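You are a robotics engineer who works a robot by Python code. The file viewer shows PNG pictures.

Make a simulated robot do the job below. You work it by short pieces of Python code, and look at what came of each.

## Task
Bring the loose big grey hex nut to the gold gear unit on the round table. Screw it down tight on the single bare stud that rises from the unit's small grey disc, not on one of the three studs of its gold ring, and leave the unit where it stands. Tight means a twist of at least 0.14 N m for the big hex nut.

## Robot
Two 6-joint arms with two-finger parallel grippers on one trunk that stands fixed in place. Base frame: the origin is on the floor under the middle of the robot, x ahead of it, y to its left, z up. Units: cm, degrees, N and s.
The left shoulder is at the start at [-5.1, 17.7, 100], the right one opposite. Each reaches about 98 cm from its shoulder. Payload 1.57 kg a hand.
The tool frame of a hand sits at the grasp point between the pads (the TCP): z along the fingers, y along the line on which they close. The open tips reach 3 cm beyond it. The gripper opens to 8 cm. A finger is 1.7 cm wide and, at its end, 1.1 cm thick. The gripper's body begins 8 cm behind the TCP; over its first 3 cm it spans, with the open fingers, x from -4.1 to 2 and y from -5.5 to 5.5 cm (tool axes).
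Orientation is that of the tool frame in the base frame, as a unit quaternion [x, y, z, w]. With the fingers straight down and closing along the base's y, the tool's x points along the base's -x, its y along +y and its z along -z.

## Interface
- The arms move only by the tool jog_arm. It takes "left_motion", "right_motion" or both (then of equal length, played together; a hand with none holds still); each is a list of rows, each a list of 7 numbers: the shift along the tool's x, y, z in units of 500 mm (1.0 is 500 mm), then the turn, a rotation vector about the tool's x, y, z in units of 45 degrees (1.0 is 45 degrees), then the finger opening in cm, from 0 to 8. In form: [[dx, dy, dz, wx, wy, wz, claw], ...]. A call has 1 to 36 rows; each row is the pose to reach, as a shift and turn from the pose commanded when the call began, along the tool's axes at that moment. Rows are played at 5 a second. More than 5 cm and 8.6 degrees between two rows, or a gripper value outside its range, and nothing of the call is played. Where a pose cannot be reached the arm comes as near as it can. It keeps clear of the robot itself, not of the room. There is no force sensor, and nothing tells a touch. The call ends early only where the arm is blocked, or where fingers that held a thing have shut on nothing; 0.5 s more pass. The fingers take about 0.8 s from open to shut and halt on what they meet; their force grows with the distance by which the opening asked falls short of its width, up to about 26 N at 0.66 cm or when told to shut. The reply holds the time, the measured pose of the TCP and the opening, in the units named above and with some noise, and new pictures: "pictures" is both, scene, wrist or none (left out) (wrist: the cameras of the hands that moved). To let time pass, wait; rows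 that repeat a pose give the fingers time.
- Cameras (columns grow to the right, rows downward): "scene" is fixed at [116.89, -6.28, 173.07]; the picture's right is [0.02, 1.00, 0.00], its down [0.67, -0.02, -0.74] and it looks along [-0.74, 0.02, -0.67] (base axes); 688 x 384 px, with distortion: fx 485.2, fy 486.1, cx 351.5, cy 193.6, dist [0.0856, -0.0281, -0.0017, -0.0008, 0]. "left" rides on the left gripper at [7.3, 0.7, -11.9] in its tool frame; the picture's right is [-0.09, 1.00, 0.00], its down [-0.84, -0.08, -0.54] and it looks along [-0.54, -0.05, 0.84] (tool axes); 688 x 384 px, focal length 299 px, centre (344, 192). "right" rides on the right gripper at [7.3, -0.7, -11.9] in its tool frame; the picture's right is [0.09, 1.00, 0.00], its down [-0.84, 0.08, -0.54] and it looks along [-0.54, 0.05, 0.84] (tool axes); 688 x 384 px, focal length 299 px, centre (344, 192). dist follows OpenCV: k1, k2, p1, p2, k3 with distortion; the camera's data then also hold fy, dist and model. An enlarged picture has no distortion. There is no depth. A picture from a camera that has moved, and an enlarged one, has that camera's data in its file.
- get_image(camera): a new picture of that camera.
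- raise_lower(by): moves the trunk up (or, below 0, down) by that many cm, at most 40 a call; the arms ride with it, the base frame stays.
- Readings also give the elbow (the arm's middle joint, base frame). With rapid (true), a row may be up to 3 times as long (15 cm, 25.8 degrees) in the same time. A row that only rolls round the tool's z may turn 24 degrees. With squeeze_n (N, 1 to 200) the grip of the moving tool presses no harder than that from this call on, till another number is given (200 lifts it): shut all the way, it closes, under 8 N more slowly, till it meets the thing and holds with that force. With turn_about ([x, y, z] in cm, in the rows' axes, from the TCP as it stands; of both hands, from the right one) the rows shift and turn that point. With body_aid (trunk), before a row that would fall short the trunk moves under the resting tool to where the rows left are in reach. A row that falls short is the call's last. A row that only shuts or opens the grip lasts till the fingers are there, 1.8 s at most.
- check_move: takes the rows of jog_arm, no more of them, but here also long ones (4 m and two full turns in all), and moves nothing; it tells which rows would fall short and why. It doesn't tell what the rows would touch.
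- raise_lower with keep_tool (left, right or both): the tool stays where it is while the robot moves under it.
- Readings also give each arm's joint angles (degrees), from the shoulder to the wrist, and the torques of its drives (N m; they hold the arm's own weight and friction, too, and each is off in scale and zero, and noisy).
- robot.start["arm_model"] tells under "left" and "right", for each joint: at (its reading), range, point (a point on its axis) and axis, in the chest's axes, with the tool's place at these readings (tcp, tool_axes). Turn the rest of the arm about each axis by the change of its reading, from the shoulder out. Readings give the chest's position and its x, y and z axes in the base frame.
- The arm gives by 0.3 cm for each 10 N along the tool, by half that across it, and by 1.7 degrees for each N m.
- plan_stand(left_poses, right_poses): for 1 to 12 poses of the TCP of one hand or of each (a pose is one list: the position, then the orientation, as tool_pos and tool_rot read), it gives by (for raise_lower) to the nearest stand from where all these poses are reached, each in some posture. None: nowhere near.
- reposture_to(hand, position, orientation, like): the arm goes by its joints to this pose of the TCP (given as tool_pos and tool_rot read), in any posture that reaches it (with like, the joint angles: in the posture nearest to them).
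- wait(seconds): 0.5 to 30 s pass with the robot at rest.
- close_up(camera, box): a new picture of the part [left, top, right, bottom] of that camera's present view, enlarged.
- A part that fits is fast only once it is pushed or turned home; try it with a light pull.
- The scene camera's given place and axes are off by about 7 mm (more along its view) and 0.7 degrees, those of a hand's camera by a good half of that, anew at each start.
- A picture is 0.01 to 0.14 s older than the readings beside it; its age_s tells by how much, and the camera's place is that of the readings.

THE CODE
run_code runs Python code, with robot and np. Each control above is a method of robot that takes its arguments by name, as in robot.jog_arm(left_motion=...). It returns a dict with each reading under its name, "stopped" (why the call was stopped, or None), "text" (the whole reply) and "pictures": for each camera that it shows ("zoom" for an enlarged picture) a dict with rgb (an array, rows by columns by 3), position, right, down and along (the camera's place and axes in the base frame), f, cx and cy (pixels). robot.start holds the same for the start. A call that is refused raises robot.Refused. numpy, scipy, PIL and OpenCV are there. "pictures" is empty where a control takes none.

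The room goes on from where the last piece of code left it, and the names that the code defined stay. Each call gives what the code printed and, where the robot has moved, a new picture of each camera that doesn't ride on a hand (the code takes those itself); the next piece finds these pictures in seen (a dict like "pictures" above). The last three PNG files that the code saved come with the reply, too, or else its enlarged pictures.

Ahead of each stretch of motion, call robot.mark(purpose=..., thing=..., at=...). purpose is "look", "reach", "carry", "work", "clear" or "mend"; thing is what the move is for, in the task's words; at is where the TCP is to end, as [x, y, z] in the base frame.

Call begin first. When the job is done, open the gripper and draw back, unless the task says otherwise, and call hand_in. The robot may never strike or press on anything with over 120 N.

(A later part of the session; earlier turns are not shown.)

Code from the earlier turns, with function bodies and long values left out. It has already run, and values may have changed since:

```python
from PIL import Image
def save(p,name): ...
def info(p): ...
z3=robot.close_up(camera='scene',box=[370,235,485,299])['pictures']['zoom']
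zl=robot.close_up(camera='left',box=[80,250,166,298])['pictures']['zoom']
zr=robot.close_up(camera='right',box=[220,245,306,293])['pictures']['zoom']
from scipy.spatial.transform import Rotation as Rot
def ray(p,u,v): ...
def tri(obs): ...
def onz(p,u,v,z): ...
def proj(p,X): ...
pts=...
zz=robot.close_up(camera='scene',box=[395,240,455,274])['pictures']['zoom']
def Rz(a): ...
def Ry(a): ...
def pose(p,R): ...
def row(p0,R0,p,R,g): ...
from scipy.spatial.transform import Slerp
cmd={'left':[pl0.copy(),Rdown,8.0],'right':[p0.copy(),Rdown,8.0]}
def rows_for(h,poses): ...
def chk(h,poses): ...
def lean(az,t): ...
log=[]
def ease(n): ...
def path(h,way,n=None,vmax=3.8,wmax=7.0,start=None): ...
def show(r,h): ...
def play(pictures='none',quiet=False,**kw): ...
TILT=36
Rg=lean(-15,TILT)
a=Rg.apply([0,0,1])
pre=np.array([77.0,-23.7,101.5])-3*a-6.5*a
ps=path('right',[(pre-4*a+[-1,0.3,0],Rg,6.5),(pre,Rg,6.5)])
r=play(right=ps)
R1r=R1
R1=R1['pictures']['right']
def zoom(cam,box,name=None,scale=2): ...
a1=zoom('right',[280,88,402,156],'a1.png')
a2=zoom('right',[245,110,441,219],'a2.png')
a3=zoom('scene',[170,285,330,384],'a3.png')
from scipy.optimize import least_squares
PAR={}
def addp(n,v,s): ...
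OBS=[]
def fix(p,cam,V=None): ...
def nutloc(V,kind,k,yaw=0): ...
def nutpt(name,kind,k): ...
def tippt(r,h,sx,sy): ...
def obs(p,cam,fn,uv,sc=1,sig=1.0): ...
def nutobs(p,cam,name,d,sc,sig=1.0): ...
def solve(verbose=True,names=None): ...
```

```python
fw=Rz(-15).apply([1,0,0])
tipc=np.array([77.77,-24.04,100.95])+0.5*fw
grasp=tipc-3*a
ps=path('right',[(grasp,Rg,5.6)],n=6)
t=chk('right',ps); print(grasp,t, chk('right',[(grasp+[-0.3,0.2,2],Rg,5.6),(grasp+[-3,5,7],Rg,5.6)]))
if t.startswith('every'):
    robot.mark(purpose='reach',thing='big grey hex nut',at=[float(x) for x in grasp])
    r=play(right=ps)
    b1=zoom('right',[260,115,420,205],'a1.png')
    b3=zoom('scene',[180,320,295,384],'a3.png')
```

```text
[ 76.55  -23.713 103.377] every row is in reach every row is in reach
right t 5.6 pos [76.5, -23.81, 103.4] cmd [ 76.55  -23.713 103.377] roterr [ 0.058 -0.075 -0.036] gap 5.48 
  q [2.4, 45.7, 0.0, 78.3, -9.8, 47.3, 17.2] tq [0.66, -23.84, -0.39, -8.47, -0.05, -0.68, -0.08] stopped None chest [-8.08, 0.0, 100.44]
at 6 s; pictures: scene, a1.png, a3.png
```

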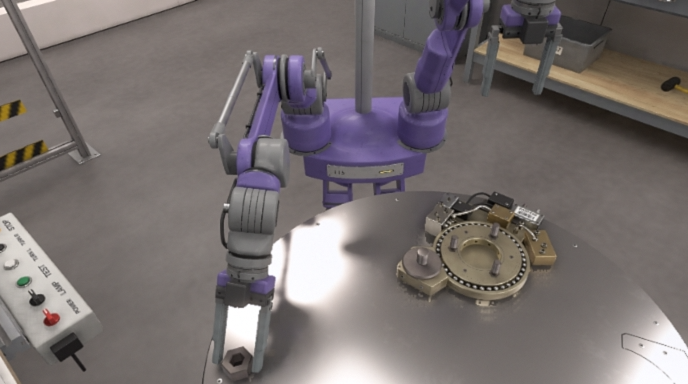

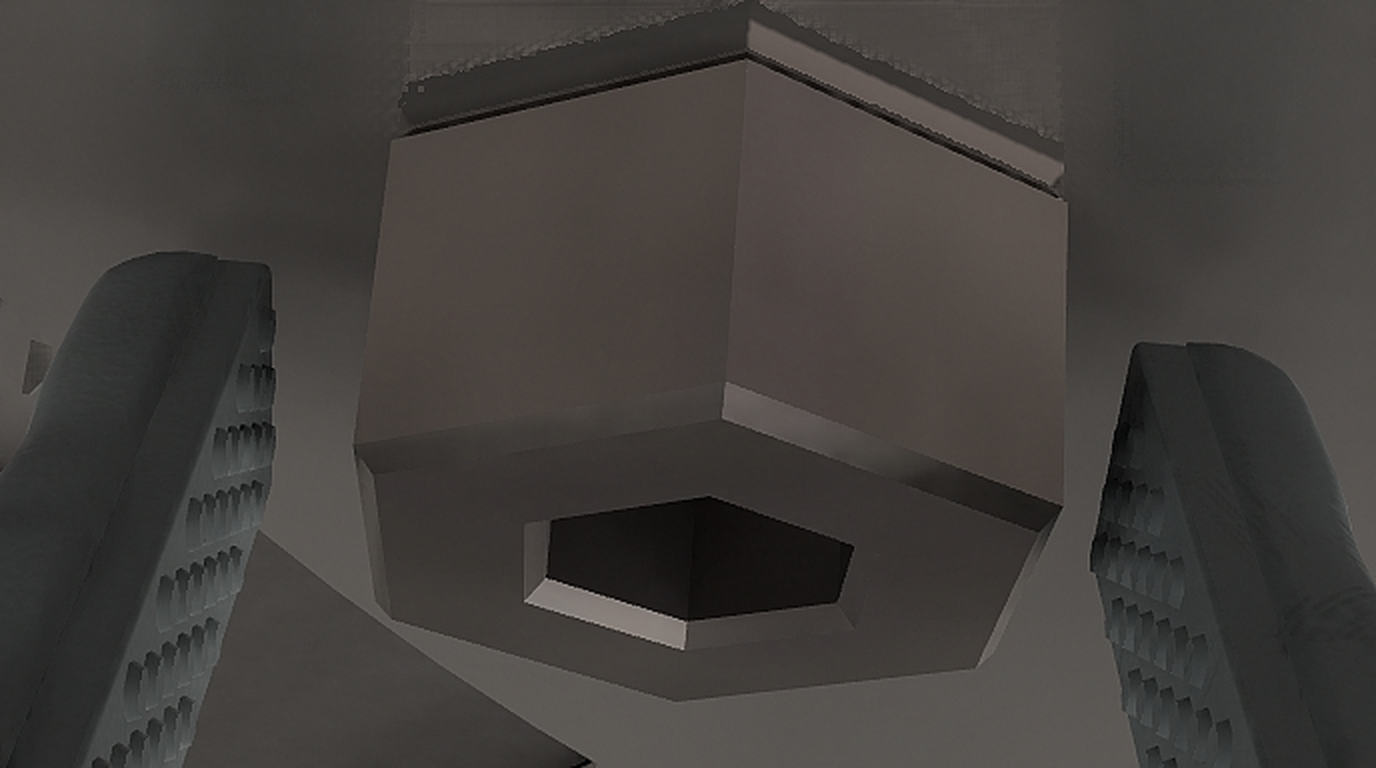

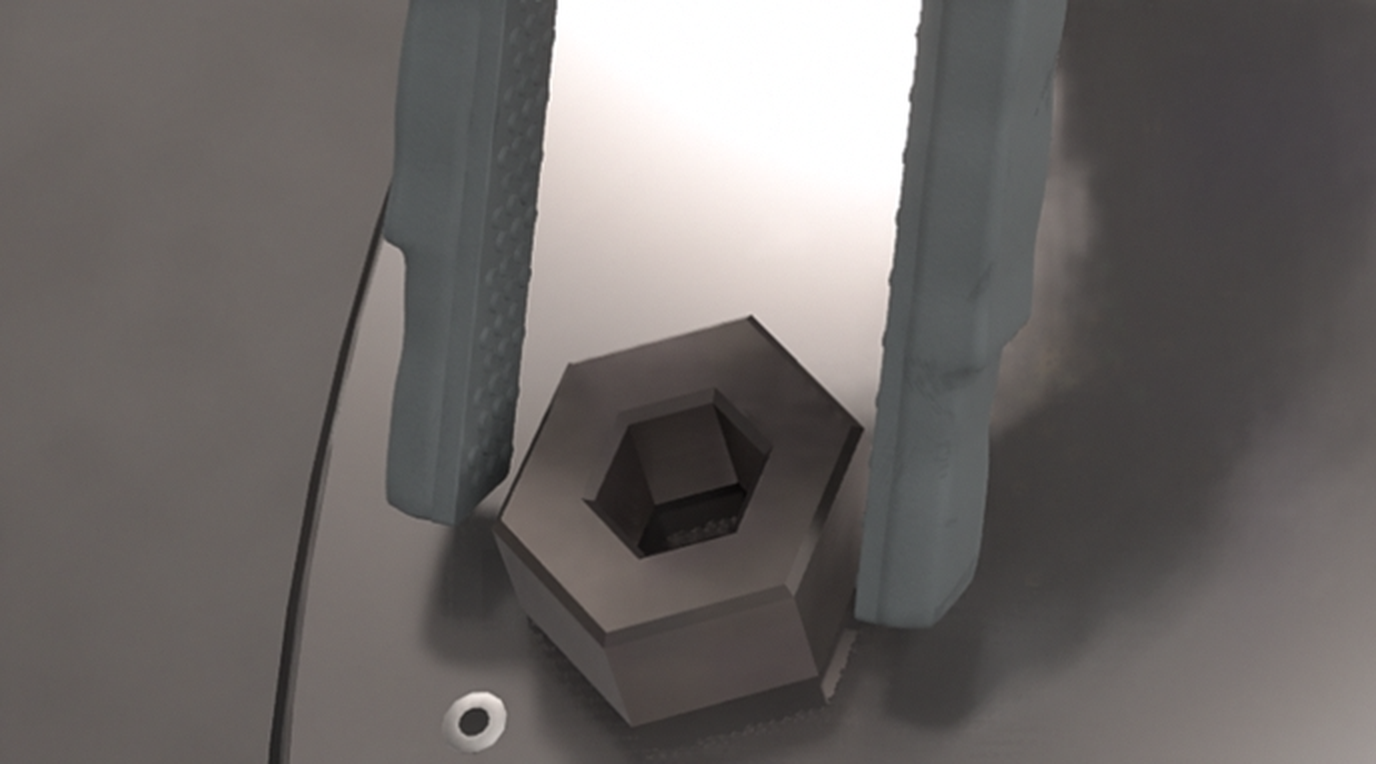

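```python
nutobs(b1,'right','nut0',dict(t3=(722,419),t2=(1038,533),t1=(977,668),t0=(677,702),t5=(393,621),t4=(372,475),s3=(726,381),s2=(1063,507),s4=(354,444),l3=(747,59),l2=(1068,203),l4=(392,141),i3=(709,496),i1=(857,629),i0=(685,650),i5=(524,602),i4=(525,523),j0=(688,621),j1=(838,601),j5=(546,578)),2,1.2)
for sx,sy,uv in [(1,-1,(270,264)),(1,1,(1135,342))]: obs(b1,'right',tippt(r,'right',sx,sy),uv,2,3)
for sx,sy,uv in [(-1,-1,(456,526)),(1,-1,(509,477)),(-1,1,(855,622))]: obs(b3,'scene',tippt(r,'right',sx,sy),uv,2,2.5)
V=solve(names=['scene','left','right','nut0','ng','tip'])
print('nut centre in tool',Rg.inv().apply(V['nut0'][:3]+[0,0,1.2]-np.array(r['right_tool_pos'])))
r=play(right=[(grasp,Rg,0)])
c1=zoom('right',[260,115,420,205],'a1.png')
```

```text
scene [-0.615  0.061 -0.462 -0.459  0.089  0.629] +- [0.359 0.349 0.16  0.24  0.229 0.186]
left [-0.157  0.69   1.328 -0.211  0.496  0.193] +- [0.188 0.2   0.264 0.25  0.202 0.134]
right [ 0.147 -0.184 -0.038 -0.2    0.065  0.33 ] +- [0.023 0.058 0.057 0.052 0.037 0.06 ]
nut0 [ 77.842 -24.048 100.026 -15.197] +- [0.056 0.025 0.075 0.113]
ng [2.392 2.342 0.149 0.149 1.086] +- [0.008 0.014 0.006 0.006 0.008]
tip [0.773 0.007 2.998] +- [0.022 0.02  0.085]
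rms 1.0570007850869971 worst [(100, 3.1), (57, 2.4), (90, 2.1), (56, 2.1), (6, 2.0), (89, 2.0)]
nut centre in tool [0.179 0.118 2.557]
right t 6.7 pos [76.5, -23.8, 103.39] cmd [ 76.55  -23.713 103.377] roterr [ 0.058 -0.075 -0.036] gap 4.86 
  q [2.4, 45.7, 0.0, 78.3, -9.8, 47.2, 17.2] tq [0.14, -23.85, -0.44, -9.3, -0.03, -0.62, -0.03] stopped None chest [-8.09, 0.0, 100.44]
at 7 s; pictures: scene, a1.png
```

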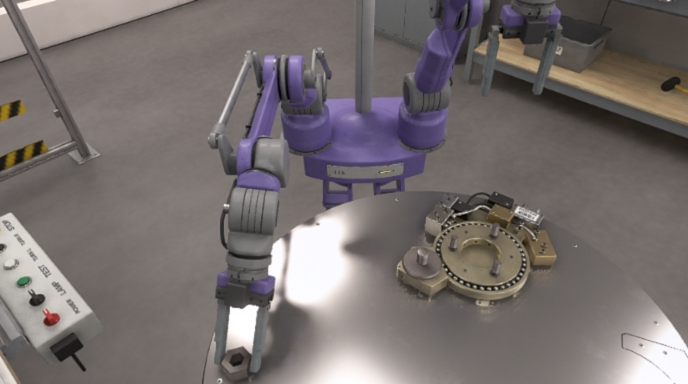

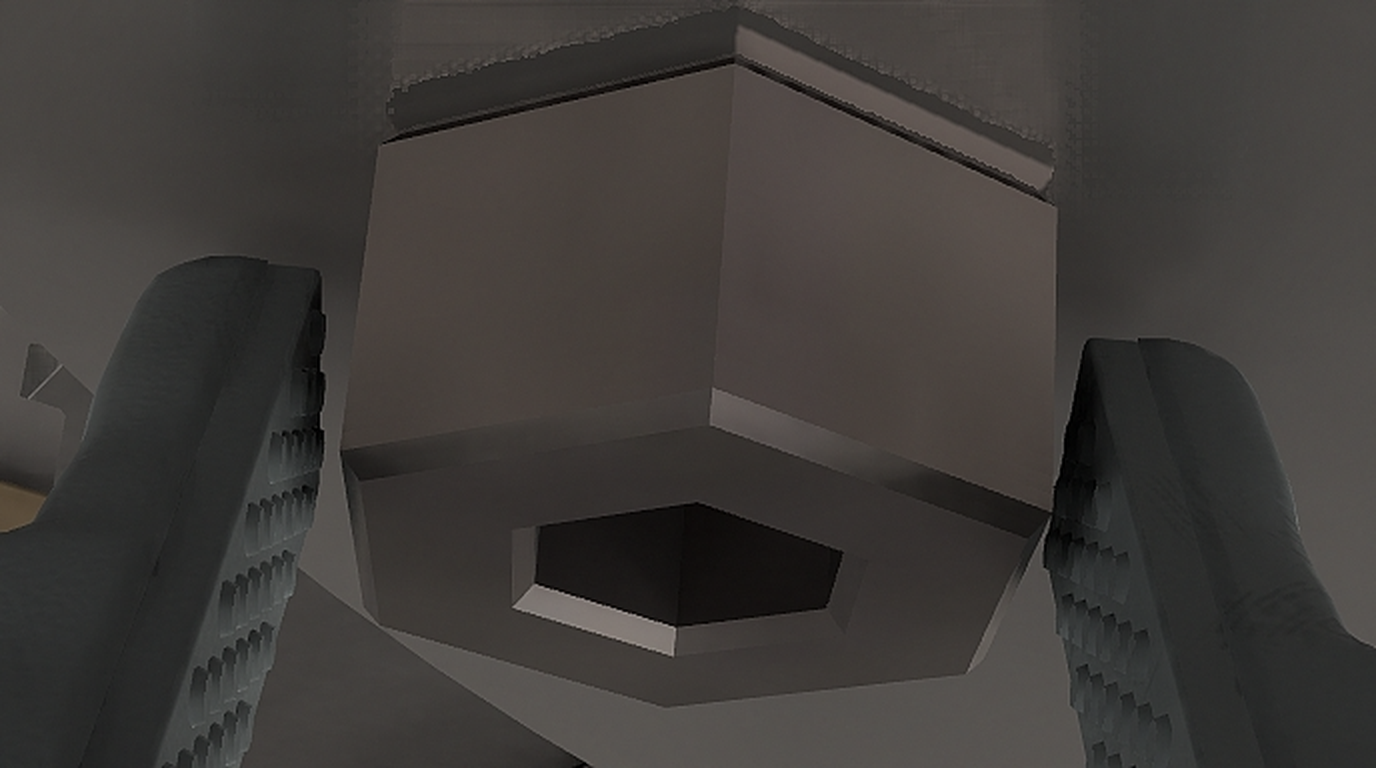

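```python
zzf=fix(zz,'scene')
for z in (105,105.5,106,106.5): print(z,onz(zzf,325,133,z))
for z in (102.5,103,103.5,104): print(z,onz(fix(z3,'scene'),314,160,z))
nb=Rg.inv().apply(V['nut0'][:3]-np.array(r['right_tool_pos'])); nb[1]=0; print(nb)
def nutpose(P,az): R=lean(az,TILT); return (np.array(P,float)-R.apply(nb),R,0)
AZ0=90
way=[nutpose([77.3,-23.6,102.5],-15),nutpose([73,-16,107],10),nutpose([61.5,3,109],75),nutpose([59.8,6.8,108.6],AZ0)]
ps=path('right',way,wmax=7.5); t=chk('right',ps); print(len(ps),t)
if t.startswith('every'):
    robot.mark(purpose='carry',thing='big grey hex nut to the bare stud',at=[float(x) for x in nutpose([59.8,8.1,106],AZ0)[0]])
    r=play(right=ps)
    R2=robot.get_image(camera='right')['pictures']['right']; save(R2,'R2.png')
    d1=zoom('right',[200,40,490,202],'a1.png')
    d3=zoom('scene',[365,220,480,284],'a3.png')
```

```text
105 [ 59.426   7.604 105.   ]
105.5 [ 59.849   7.498 105.5  ]
106 [ 60.273   7.392 106.   ]
106.5 [ 60.696   7.286 106.5  ]
102.5 [ 59.7     7.613 102.5  ]
103 [ 60.106   7.51  103.   ]
103.5 [ 60.512   7.408 103.5  ]
104 [ 60.918   7.305 104.   ]
[0.876 0.    3.521]
24 every row is in reach
right t 12.0 pos [59.66, 5.51, 111.95] cmd [ 59.8     5.439 111.964] roterr [-0.127  0.18  -0.129] gap 4.86 
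  q [-9.6, 39.1, 0.0, 68.3, 34.8, 78.1, -86.8] tq [0.13, -22.54, -0.16, -8.9, 0.86, 0.01, 0.02] stopped None chest [-8.06, 0.01, 100.44]
at 12 s; pictures: scene, R2.png, a1.png, a3.png
```

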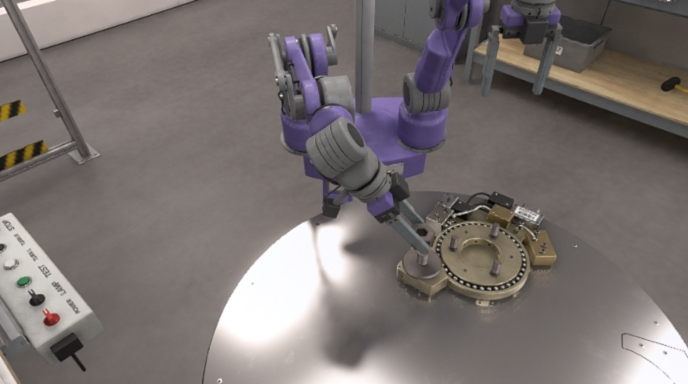

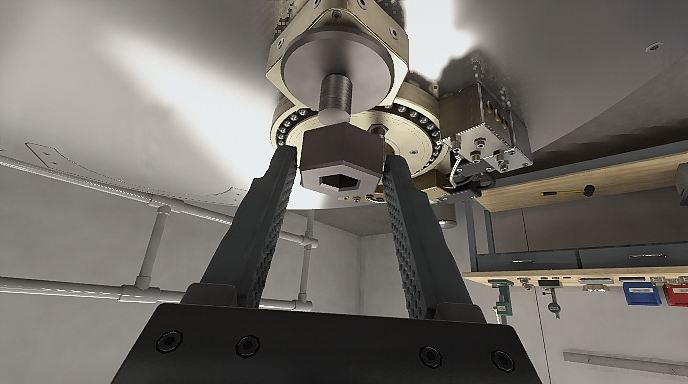

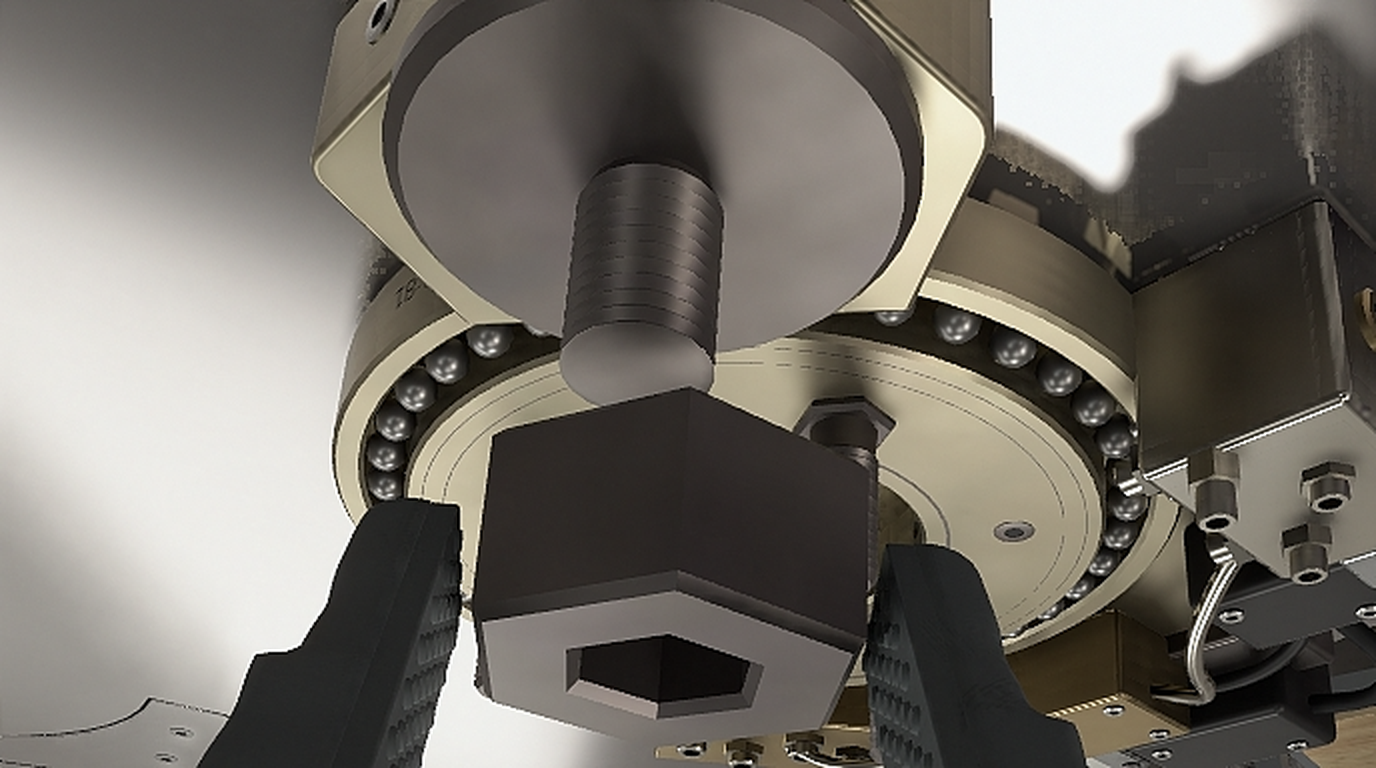

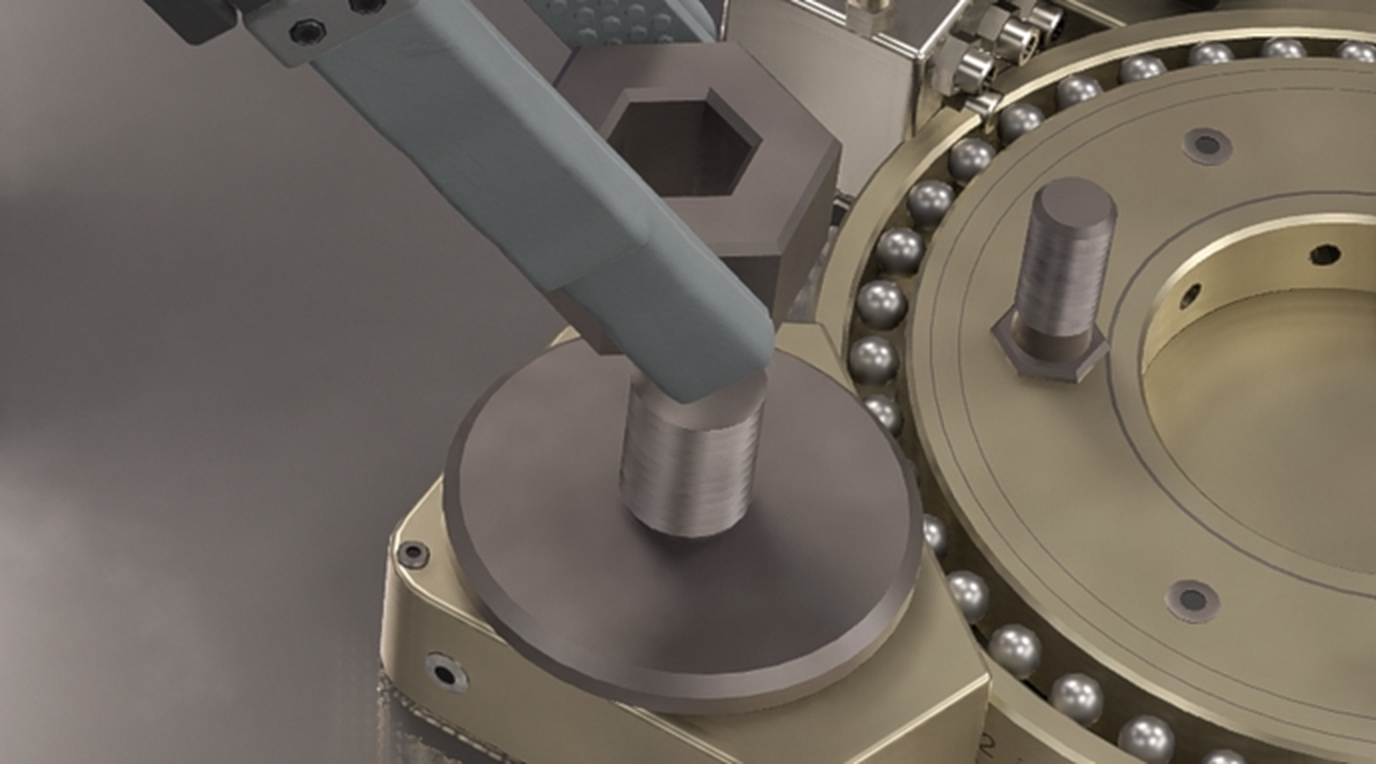

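```python
def zoom(cam,box,name=None,scale=2,gamma=1.0):
    p=robot.close_up(camera=cam,box=box)['pictures']['zoom']
    if name:
        im=(255*(p['rgb']/255.)**gamma).astype(np.uint8)
        Image.fromarray(im).resize((im.shape[1]*scale,im.shape[0]*scale),Image.LANCZOS).save(name)
    return p
e1=zoom('right',[260,115,420,205],'a1.png',gamma=0.6)
e2=zoom('right',[245,28,431,132],'a2.png')
e3=zoom('left',[190,160,320,233],'a3.png',scale=1)
```

```text
at 12 s; pictures: a1.png, a2.png, a3.png
```

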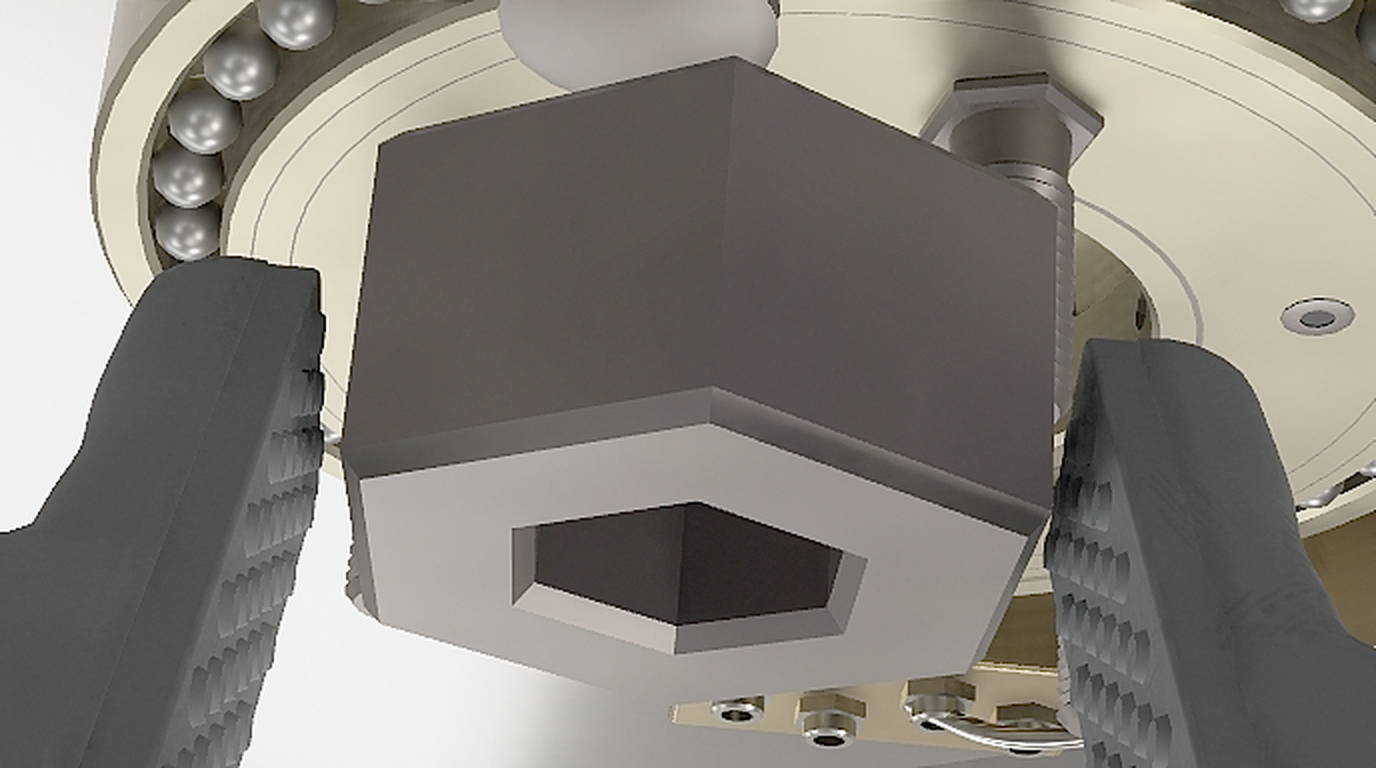

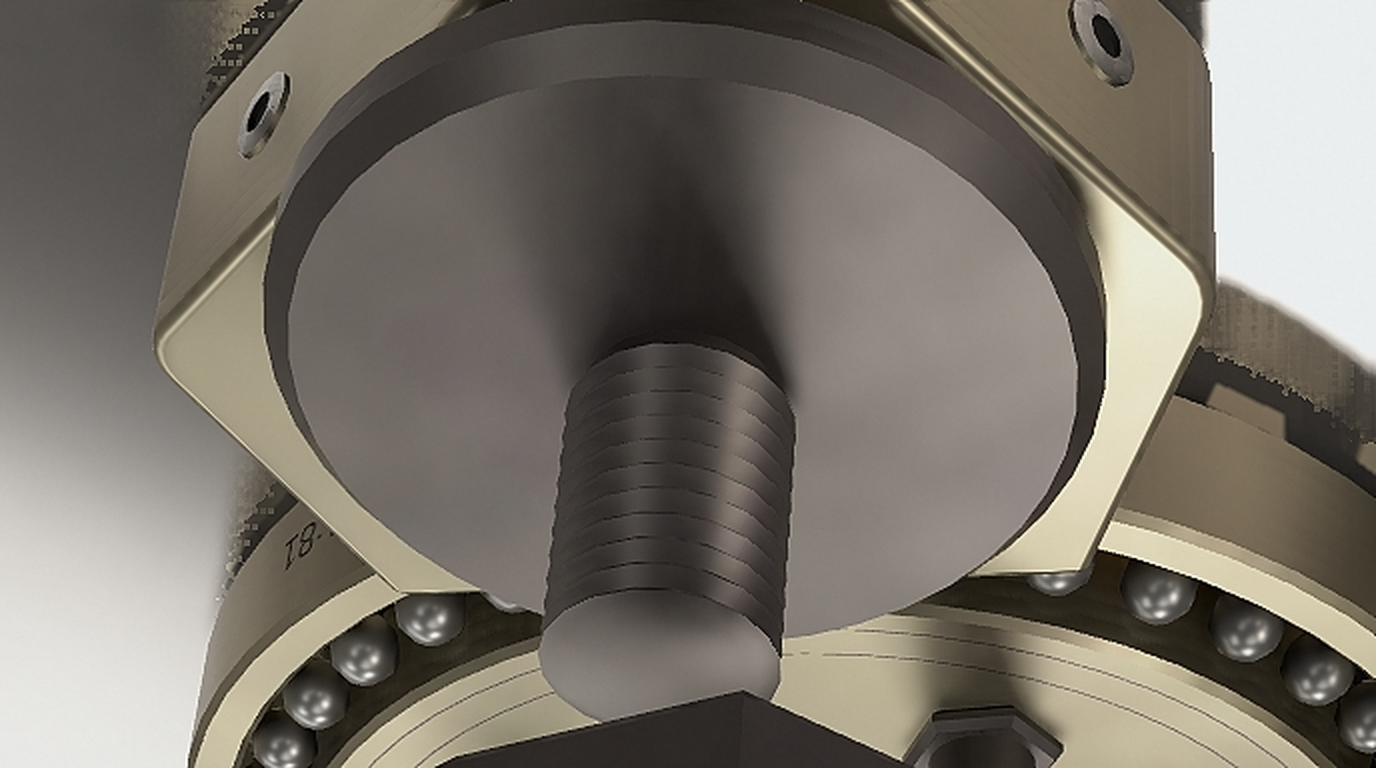

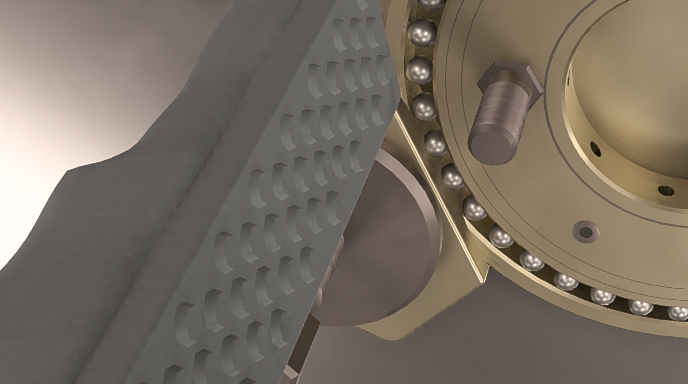

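```python
def posekey(p,cam):
    k='pn_'+cam+'_%d_%d_%d'%tuple(np.round(p['position']*2.5))
    return k
PK={}
def getpk(p,cam):
    if cam=='scene': return None
    for k,(c,q,al) in PK.items():
        if c==cam and np.linalg.norm(q-p['position'])<0.15 and np.linalg.norm(al-p['along'])<0.01: return k
    k='pn%d'%len(PK); PK[k]=(cam,p['position'],p['along']); addp(k,np.zeros(6),[.05]*3+[.12]*3); return k
def fix(p,cam,V=None):
    V=V or {k:v[0] for k,v in PAR.items()}
    e=V[cam]+(V[p['pk']] if p.get('pk') else 0); M=np.stack([p['right'],p['down'],p['along']],1)
    M2=M@Rot.from_rotvec(np.radians(e[3:])).as_matrix(); q=dict(p)
    q['position']=p['position']+M@e[:3]; q['right'],q['down'],q['along']=M2.T; return q
def obs(p,cam,fn,uv,sc=1,sig=1.0):
    if 'pk' not in p: p['pk']=getpk(p,cam)
    OBS.append((p,cam,fn,np.array(uv,float)/sc,sig))
for p,cam,*_ in OBS:
    if 'pk' not in p: p['pk']=getpk(p,cam)
def nutpt(name,kind,k):
    def f(V):
        v=V[name]; l=nutloc(V,kind,k,v[3])
        if len(v)>4: l=l+np.cross(np.radians([v[4],v[5],0]),l)
        return v[:3]+l
    return f
addp('stud',[60.1,7.5],3); addp('stop',[105.8,1.03],[3,.3]); addp('disc',[103.1,3.5],[3,.5])
def circ(name,ctr='stud'):
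    def f(V,p,uv):
        z,rad=V[name]; X=onz(p,uv[0],uv[1],z); d=X[:2]-V[ctr]; return np.r_[V[ctr]+d/np.linalg.norm(d)*rad,z]
    return f
for uv in [(540,652),(549,624),(590,597),(660,589),(720,606),(768,642),(781,678),(772,702),(555,692),(597,720)]: obs(e2,'right',circ('stop'),uv,2,1.2)
for uv in [(288,330),(305,250),(370,165),(480,102),(640,75),(800,98),(930,157),(1030,248),(1078,380),(1052,490),(990,559),(900,607),(810,634),(470,590),(380,526),(312,432)]: obs(e2,'right',circ('disc'),uv,2,1.5)
for uv in [(261,131),(389,137),(322,180),(326,86),(280,165),(367,168)]: obs(zz,'scene',circ('stop'),uv,1,2)
for uv in [(462,495),(912,520),(700,674),(520,614),(850,625),(497,392),(860,404),(600,660)]: obs(d3,'scene',circ('disc'),uv,2,1.5)
for uv in [(434,250),(420,205),(385,163),(415,296),(355,326)]: obs(e3,'left',circ('disc'),uv,1,3)
obs(e1,'right',lambda V:V['s1'],(1317,317),2,1.5)
obs(d3,'scene',lambda V:V['s1'],(1207,146),2,1.2);obs(d3,'scene',lambda V:V['s3'],(1193,600),2,1.2);obs(d3,'scene',lambda V:V['A'],(1076,202),2,1.5)
addp('nut1',[59.7,6.85,108.6,90,0,0],[2,2,2,5,1,1])
nutobs(e1,'right','nut1',dict(t3=(710,423),t2=(1028,537),t1=(968,671),t5=(381,623),t4=(360,479),s3=(712,386),s2=(1052,511),s4=(343,449),l3=(735,63),l2=(1057,206),l4=(380,145),i3=(697,501),i2=(868,558),i1=(845,633),i0=(674,654),i5=(512,605),i4=(512,528),j0=(677,624),j1=(826,605),j5=(534,582)),2,1.2)
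nutobs(d3,'scene','nut1',dict(s0=(842,146),s5=(780,255),i0=(763,139),i1=(710,87),i2=(626,88),i5=(731,195),l4=(603,353)),2,1.5)
V=solve(names=['scene','left','right','nut0','nut1','ng','tip','stud','stop','disc','A'])
Pm=np.array(r['right_tool_pos']);Rm=Rot.from_quat(r['right_tool_rot'])
print('nut bottom in tool',Rm.inv().apply(V['nut1'][:3]-Pm),nb,'offset',V['stud']-V['nut1'][:2],V['stop'][0]-V['nut1'][2])
```

```text
scene [ 0.193  0.19  -0.849 -0.244 -0.386  0.788] +- [0.291 0.28  0.162 0.191 0.186 0.109]
left [ 0.083  0.156  0.773 -0.111  0.408 -0.249] +- [0.155 0.176 0.234 0.219 0.201 0.169]
right [ 0.221 -0.035 -0.619  0.152 -0.174 -0.253] +- [0.055 0.069 0.068 0.103 0.122 0.098]
nut0 [ 77.781 -24.06   99.999 -14.875] +- [0.055 0.023 0.081 0.167]
ng [2.447 2.404 0.153 0.148 1.115] +- [0.009 0.013 0.005 0.005 0.007]
tip [0.821 0.078 2.908] +- [0.021 0.019 0.088]
A [ 56.54   13.886 105.811] +- [0.077 0.072 0.114]
stud [60.372  7.434] +- [0.059 0.055]
stop [106.356   1.013] +- [0.097 0.008]
disc [103.619   3.449] +- [0.102 0.013]
nut1 [ 59.761   6.797 108.539  90.229  -0.482  -0.06 ] +- [0.058 0.059 0.095 0.225 0.22  0.183]
rms 0.6071553343519965 worst [(139, 1.7), (101, 1.5), (143, 1.5), (179, 1.4), (135, 1.4), (125, 1.4)]
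nut bottom in tool [ 0.953 -0.107  3.519] [0.876 0.    3.521] offset [0.611 0.637] -2.182559407663234
at 12 s; pictures: none, as the robot has not moved
```

```python
S=np.array([60.35,7.43])
ps=path('right',[nutpose([S[0]-0.05,S[1]-0.05,107.6],AZ0),nutpose([S[0],S[1],106.7],AZ0)],n=5)
robot.mark(purpose='carry',thing='big grey hex nut onto the bare stud',at=[float(x) for x in nutpose([S[0],S[1],106.2],AZ0)[0]])
r=play(right=ps)
f1=zoom('right',[260,115,420,205],'a1.png',gamma=0.6)
f2=zoom('right',[235,45,451,166],'a2.png',gamma=0.7)
f3=zoom('scene',[365,220,480,284],'a3.png',gamma=0.8)
```

```text
right t 13.2 pos [60.28, 6.0, 109.96] cmd [ 60.35    6.069 110.064] roterr [ 0.052  0.156 -0.102] gap 4.86 
  q [-10.1, 39.7, 0.0, 71.3, 34.8, 77.8, -86.3] tq [-0.51, -23.33, -0.49, -9.13, 0.69, 0.0, -0.02] stopped None chest [-8.08, 0.0, 100.44]
at 13 s; pictures: scene, a1.png, a2.png, a3.png
```

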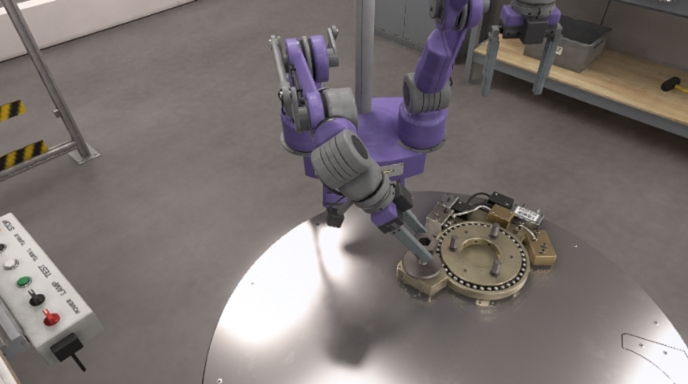

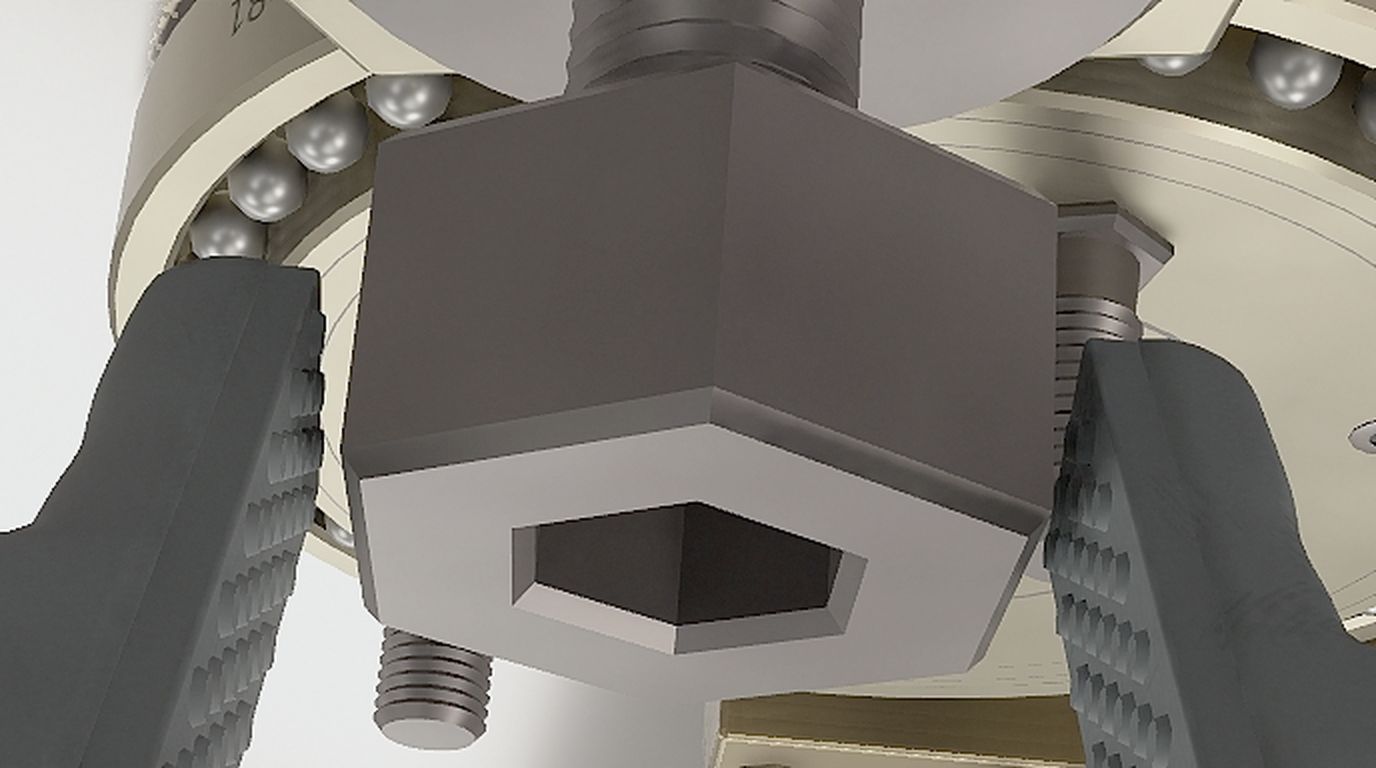

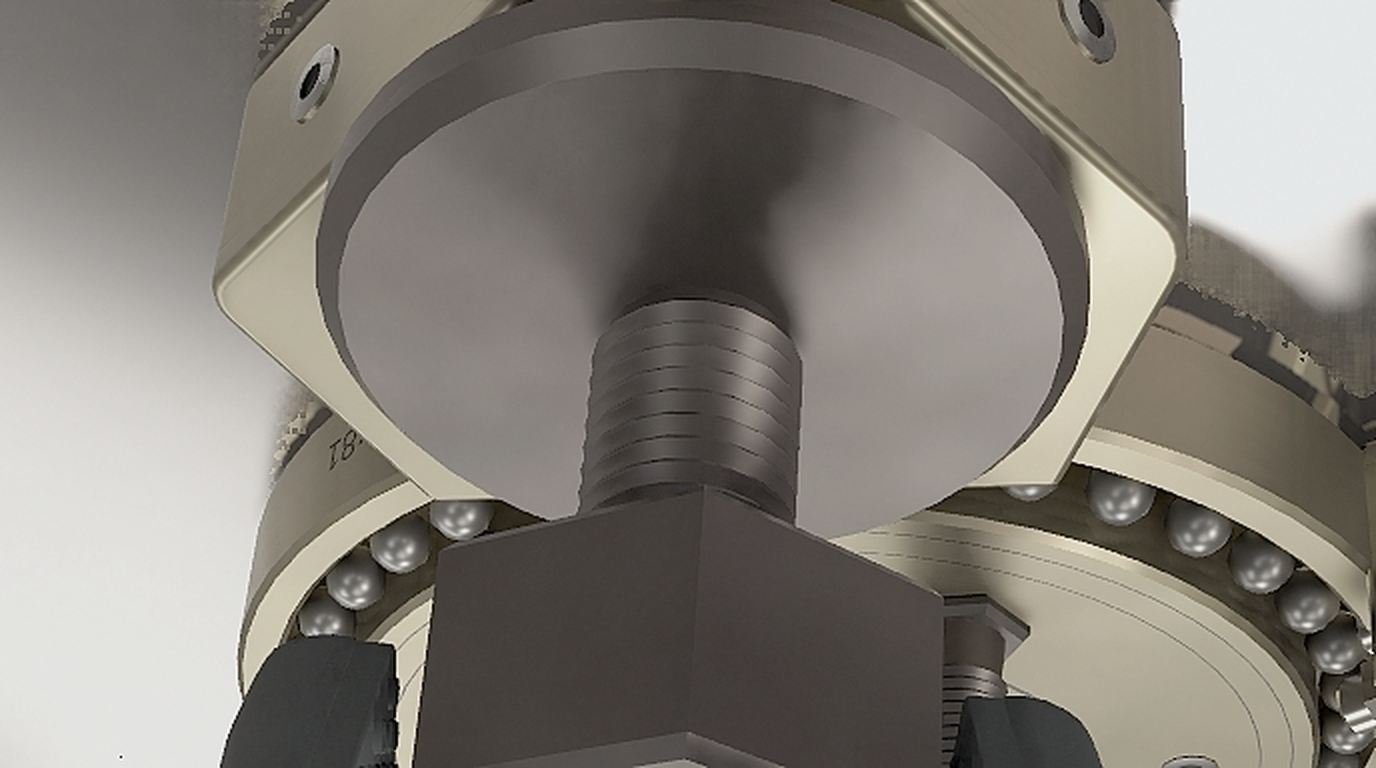

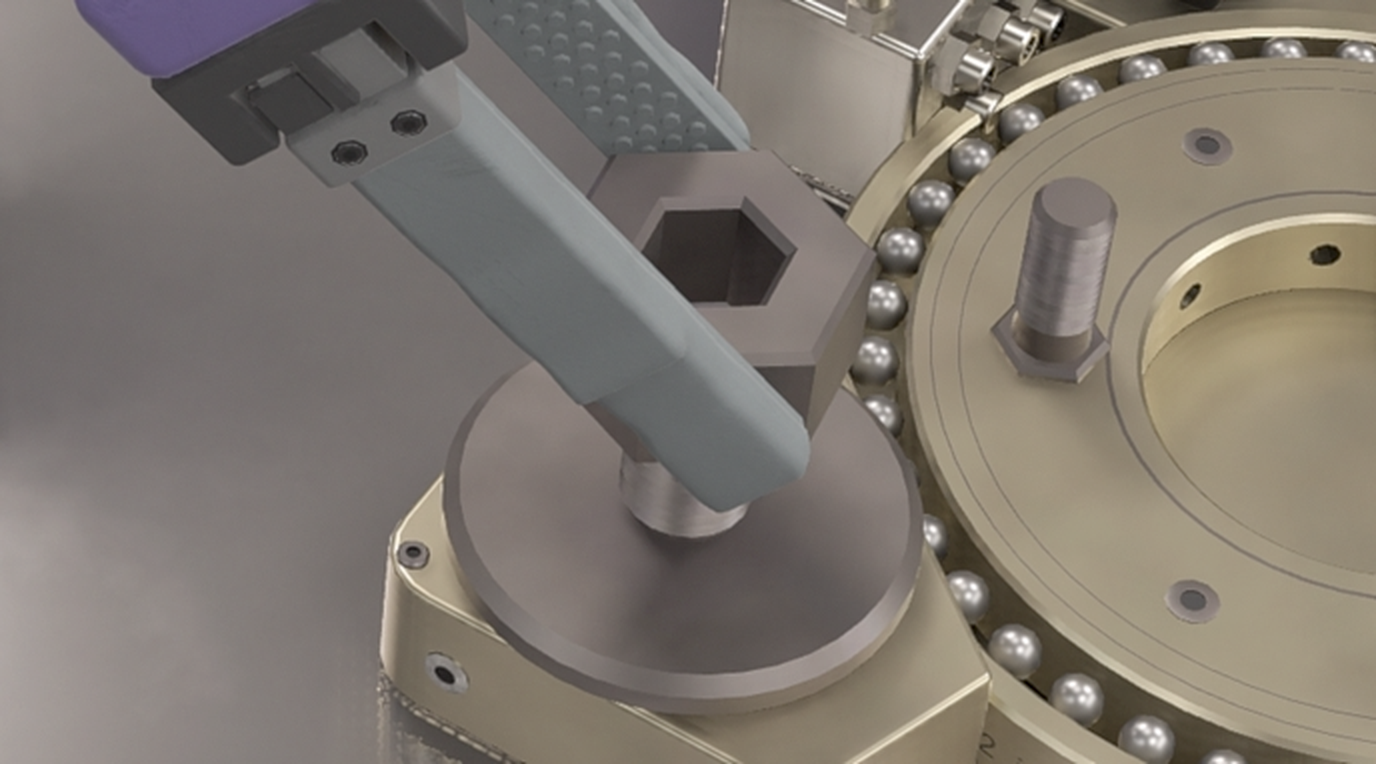

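```python
HELD=dict(t3=(710,423),t2=(1028,537),t1=(968,671),t5=(381,623),t4=(360,479),s3=(712,386),s2=(1052,511),s4=(343,449),l3=(735,63),l2=(1057,206),l4=(380,145),i3=(697,501),i2=(868,558),i1=(845,633),i0=(674,654),i5=(512,605),i4=(512,528),j0=(677,624),j1=(826,605),j5=(534,582))
addp('nut2',[60.35,7.4,106.6,90,0,0],[2,2,2,5,1,1])
nutobs(f1,'right','nut2',HELD,2,1.2)
nutobs(f3,'scene','nut2',dict(s0=(876,256),s5=(814,365),i0=(796,248),i1=(745,196),i2=(659,197),i5=(765,305),l4=(637,462)),2,1.5)
for uv in [(338,290),(352,222),(410,152),(520,92),(670,68),(800,83),(930,135),(1025,215),(1063,325),(1040,410),(985,471),(900,518),(500,497),(420,447),(358,368)]: obs(f2,'right',circ('disc'),uv,2,1.5)
obs(f1,'right',lambda V:V['C'],(429,733),2,2)
V=solve(names=['scene','left','right','nut2','ng','stud','stop','disc'])
Pm=np.array(r['right_tool_pos']);Rm=Rot.from_quat(r['right_tool_rot'])
print('nut bottom in tool',Rm.inv().apply(V['nut2'][:3]-Pm),nb,'offset',V['stud']-V['nut2'][:2],V['stop'][0]-V['nut2'][2])
```

```text
scene [ 0.21   0.196 -0.858 -0.22  -0.399  0.777] +- [0.288 0.272 0.156 0.184 0.183 0.1  ]
left [ 0.075  0.127  0.716 -0.11   0.423 -0.268] +- [0.15  0.173 0.229 0.218 0.2   0.165]
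right [ 0.218 -0.031 -0.656  0.141 -0.184 -0.277] +- [0.053 0.069 0.06  0.099 0.118 0.092]
ng [2.447 2.404 0.154 0.147 1.117] +- [0.009 0.012 0.004 0.005 0.006]
stud [60.32  7.44] +- [0.052 0.051]
stop [106.348   1.014] +- [0.092 0.008]
disc [103.608   3.446] +- [0.096 0.012]
nut2 [ 60.263   7.394 106.742  90.026  -0.362  -0.053] +- [0.053 0.054 0.092 0.223 0.218 0.19 ]
rms 0.588249898608837 worst [(139, 1.8), (101, 1.5), (143, 1.5), (147, 1.5), (179, 1.4), (148, 1.4)]
nut bottom in tool [0.755 0.022 3.425] [0.876 0.    3.521] offset [0.057 0.046] -0.3933689007462817
at 13 s; pictures: none, as the robot has not moved
```

```python
S=np.array([60.37,7.46])
ps=path('right',[nutpose([S[0],S[1],106.1],AZ0)],n=4)
robot.mark(purpose='work',thing='set the big grey hex nut on the stud and start its thread',at=[float(x) for x in ps[-1][0]])
r=play(right=ps)
g1=zoom('right',[260,115,420,205],'a1.png',gamma=0.6)
g3=zoom('scene',[365,220,480,284],'a3.png',gamma=0.8)
```

```text
right t 14.1 pos [60.32, 6.1, 109.67] cmd [ 60.37    6.099 109.464] roterr [ 0.154  0.103 -0.05 ] gap 4.86 
  q [-10.1, 39.7, 0.0, 71.9, 34.8, 77.8, -86.3] tq [-0.09, -21.0, -0.14, -7.44, -0.02, 0.8, -0.01] stopped None chest [-8.1, 0.0, 100.45]
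at 14 s; pictures: scene, a1.png, a3.png
```

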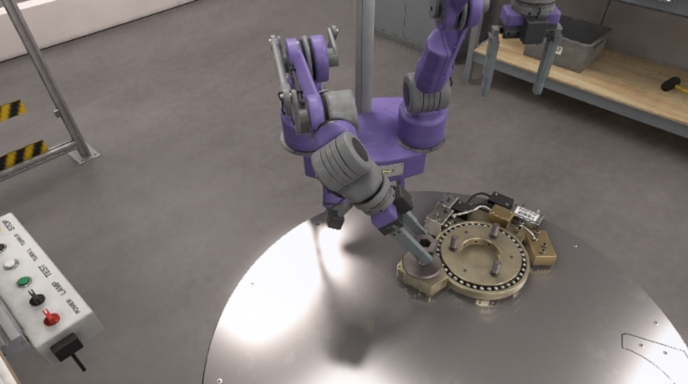

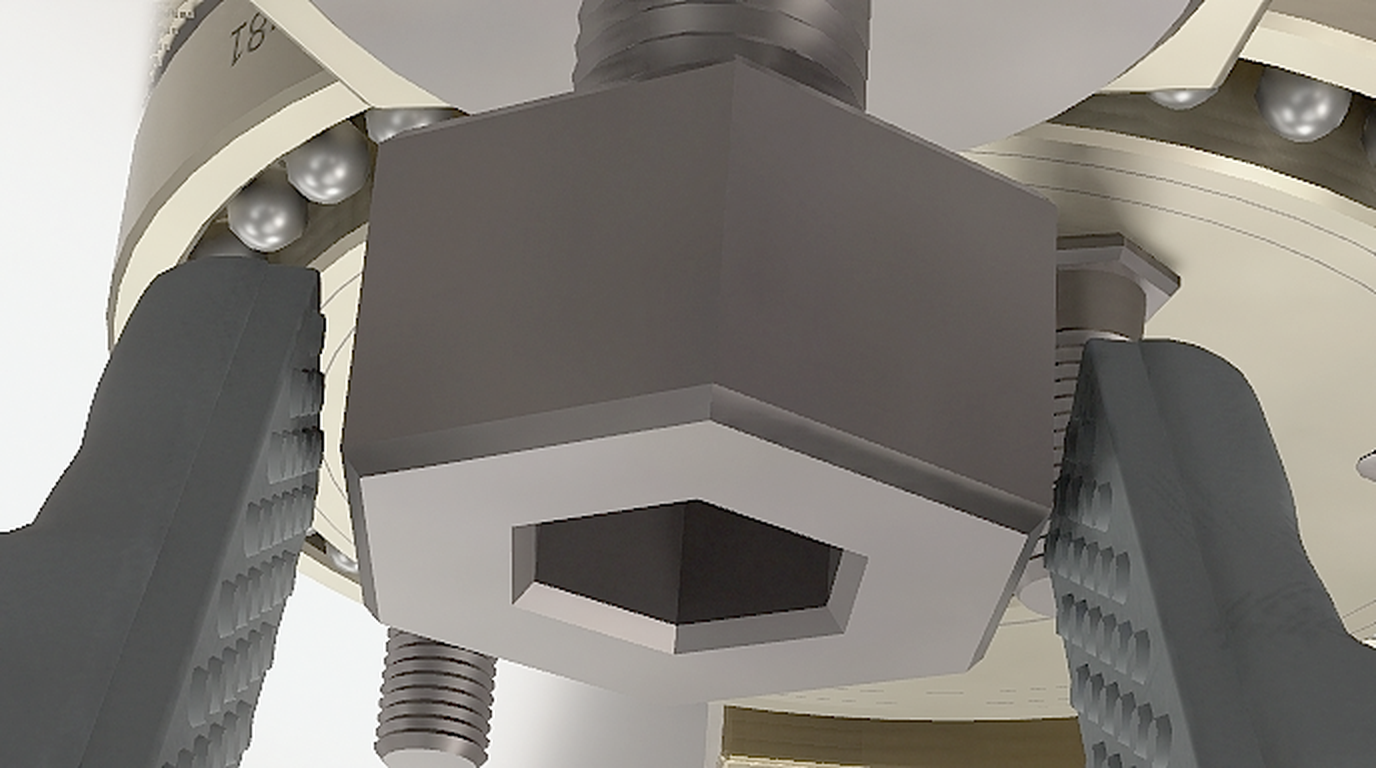

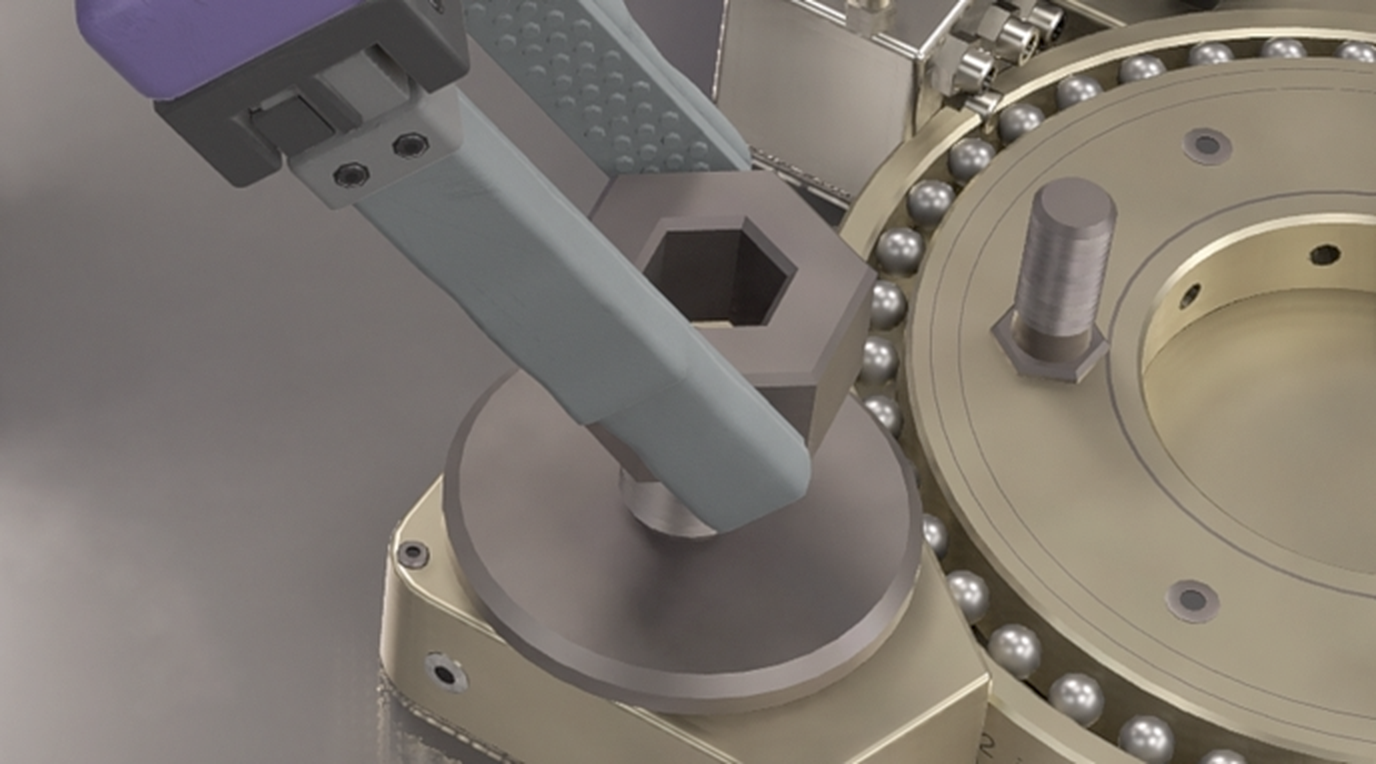

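```python
def trap(n,ramp=3):
    v=np.minimum(1,np.minimum(np.arange(1,n+1),np.arange(n,0,-1))/(ramp+0.0)); return np.cumsum(v)/v.sum()
ps=[nutpose([S[0],S[1],106.1-0.08*s],AZ0-110*s) for s in trap(20)]
t=chk('right',ps); print(t)
if t.startswith('every'):
    robot.mark(purpose='work',thing='start the big grey hex nut on the thread',at=[float(x) for x in ps[-1][0]])
    r=play(right=ps)
    g1=zoom('right',[260,115,420,205],'a1.png',gamma=0.6)
    g2=zoom('right',[235,45,451,166],'a2.png',gamma=0.7)
    g3=zoom('scene',[365,220,480,284],'a3.png',gamma=0.8)
```

```text
every row is in reach
right t 18.5 pos [59.02, 8.0, 109.64] cmd [ 59.092   7.925 109.384] roterr [ 0.057 -0.341 -0.142] gap 4.86 
  q [-32.2, 25.6, 0.0, 84.0, -35.9, 63.1, 61.8] tq [-1.14, -18.62, -0.58, -7.48, 0.6, 0.99, 0.13] stopped None chest [-8.09, 0.02, 100.44]
at 18 s; pictures: scene, a1.png, a2.png, a3.png
```

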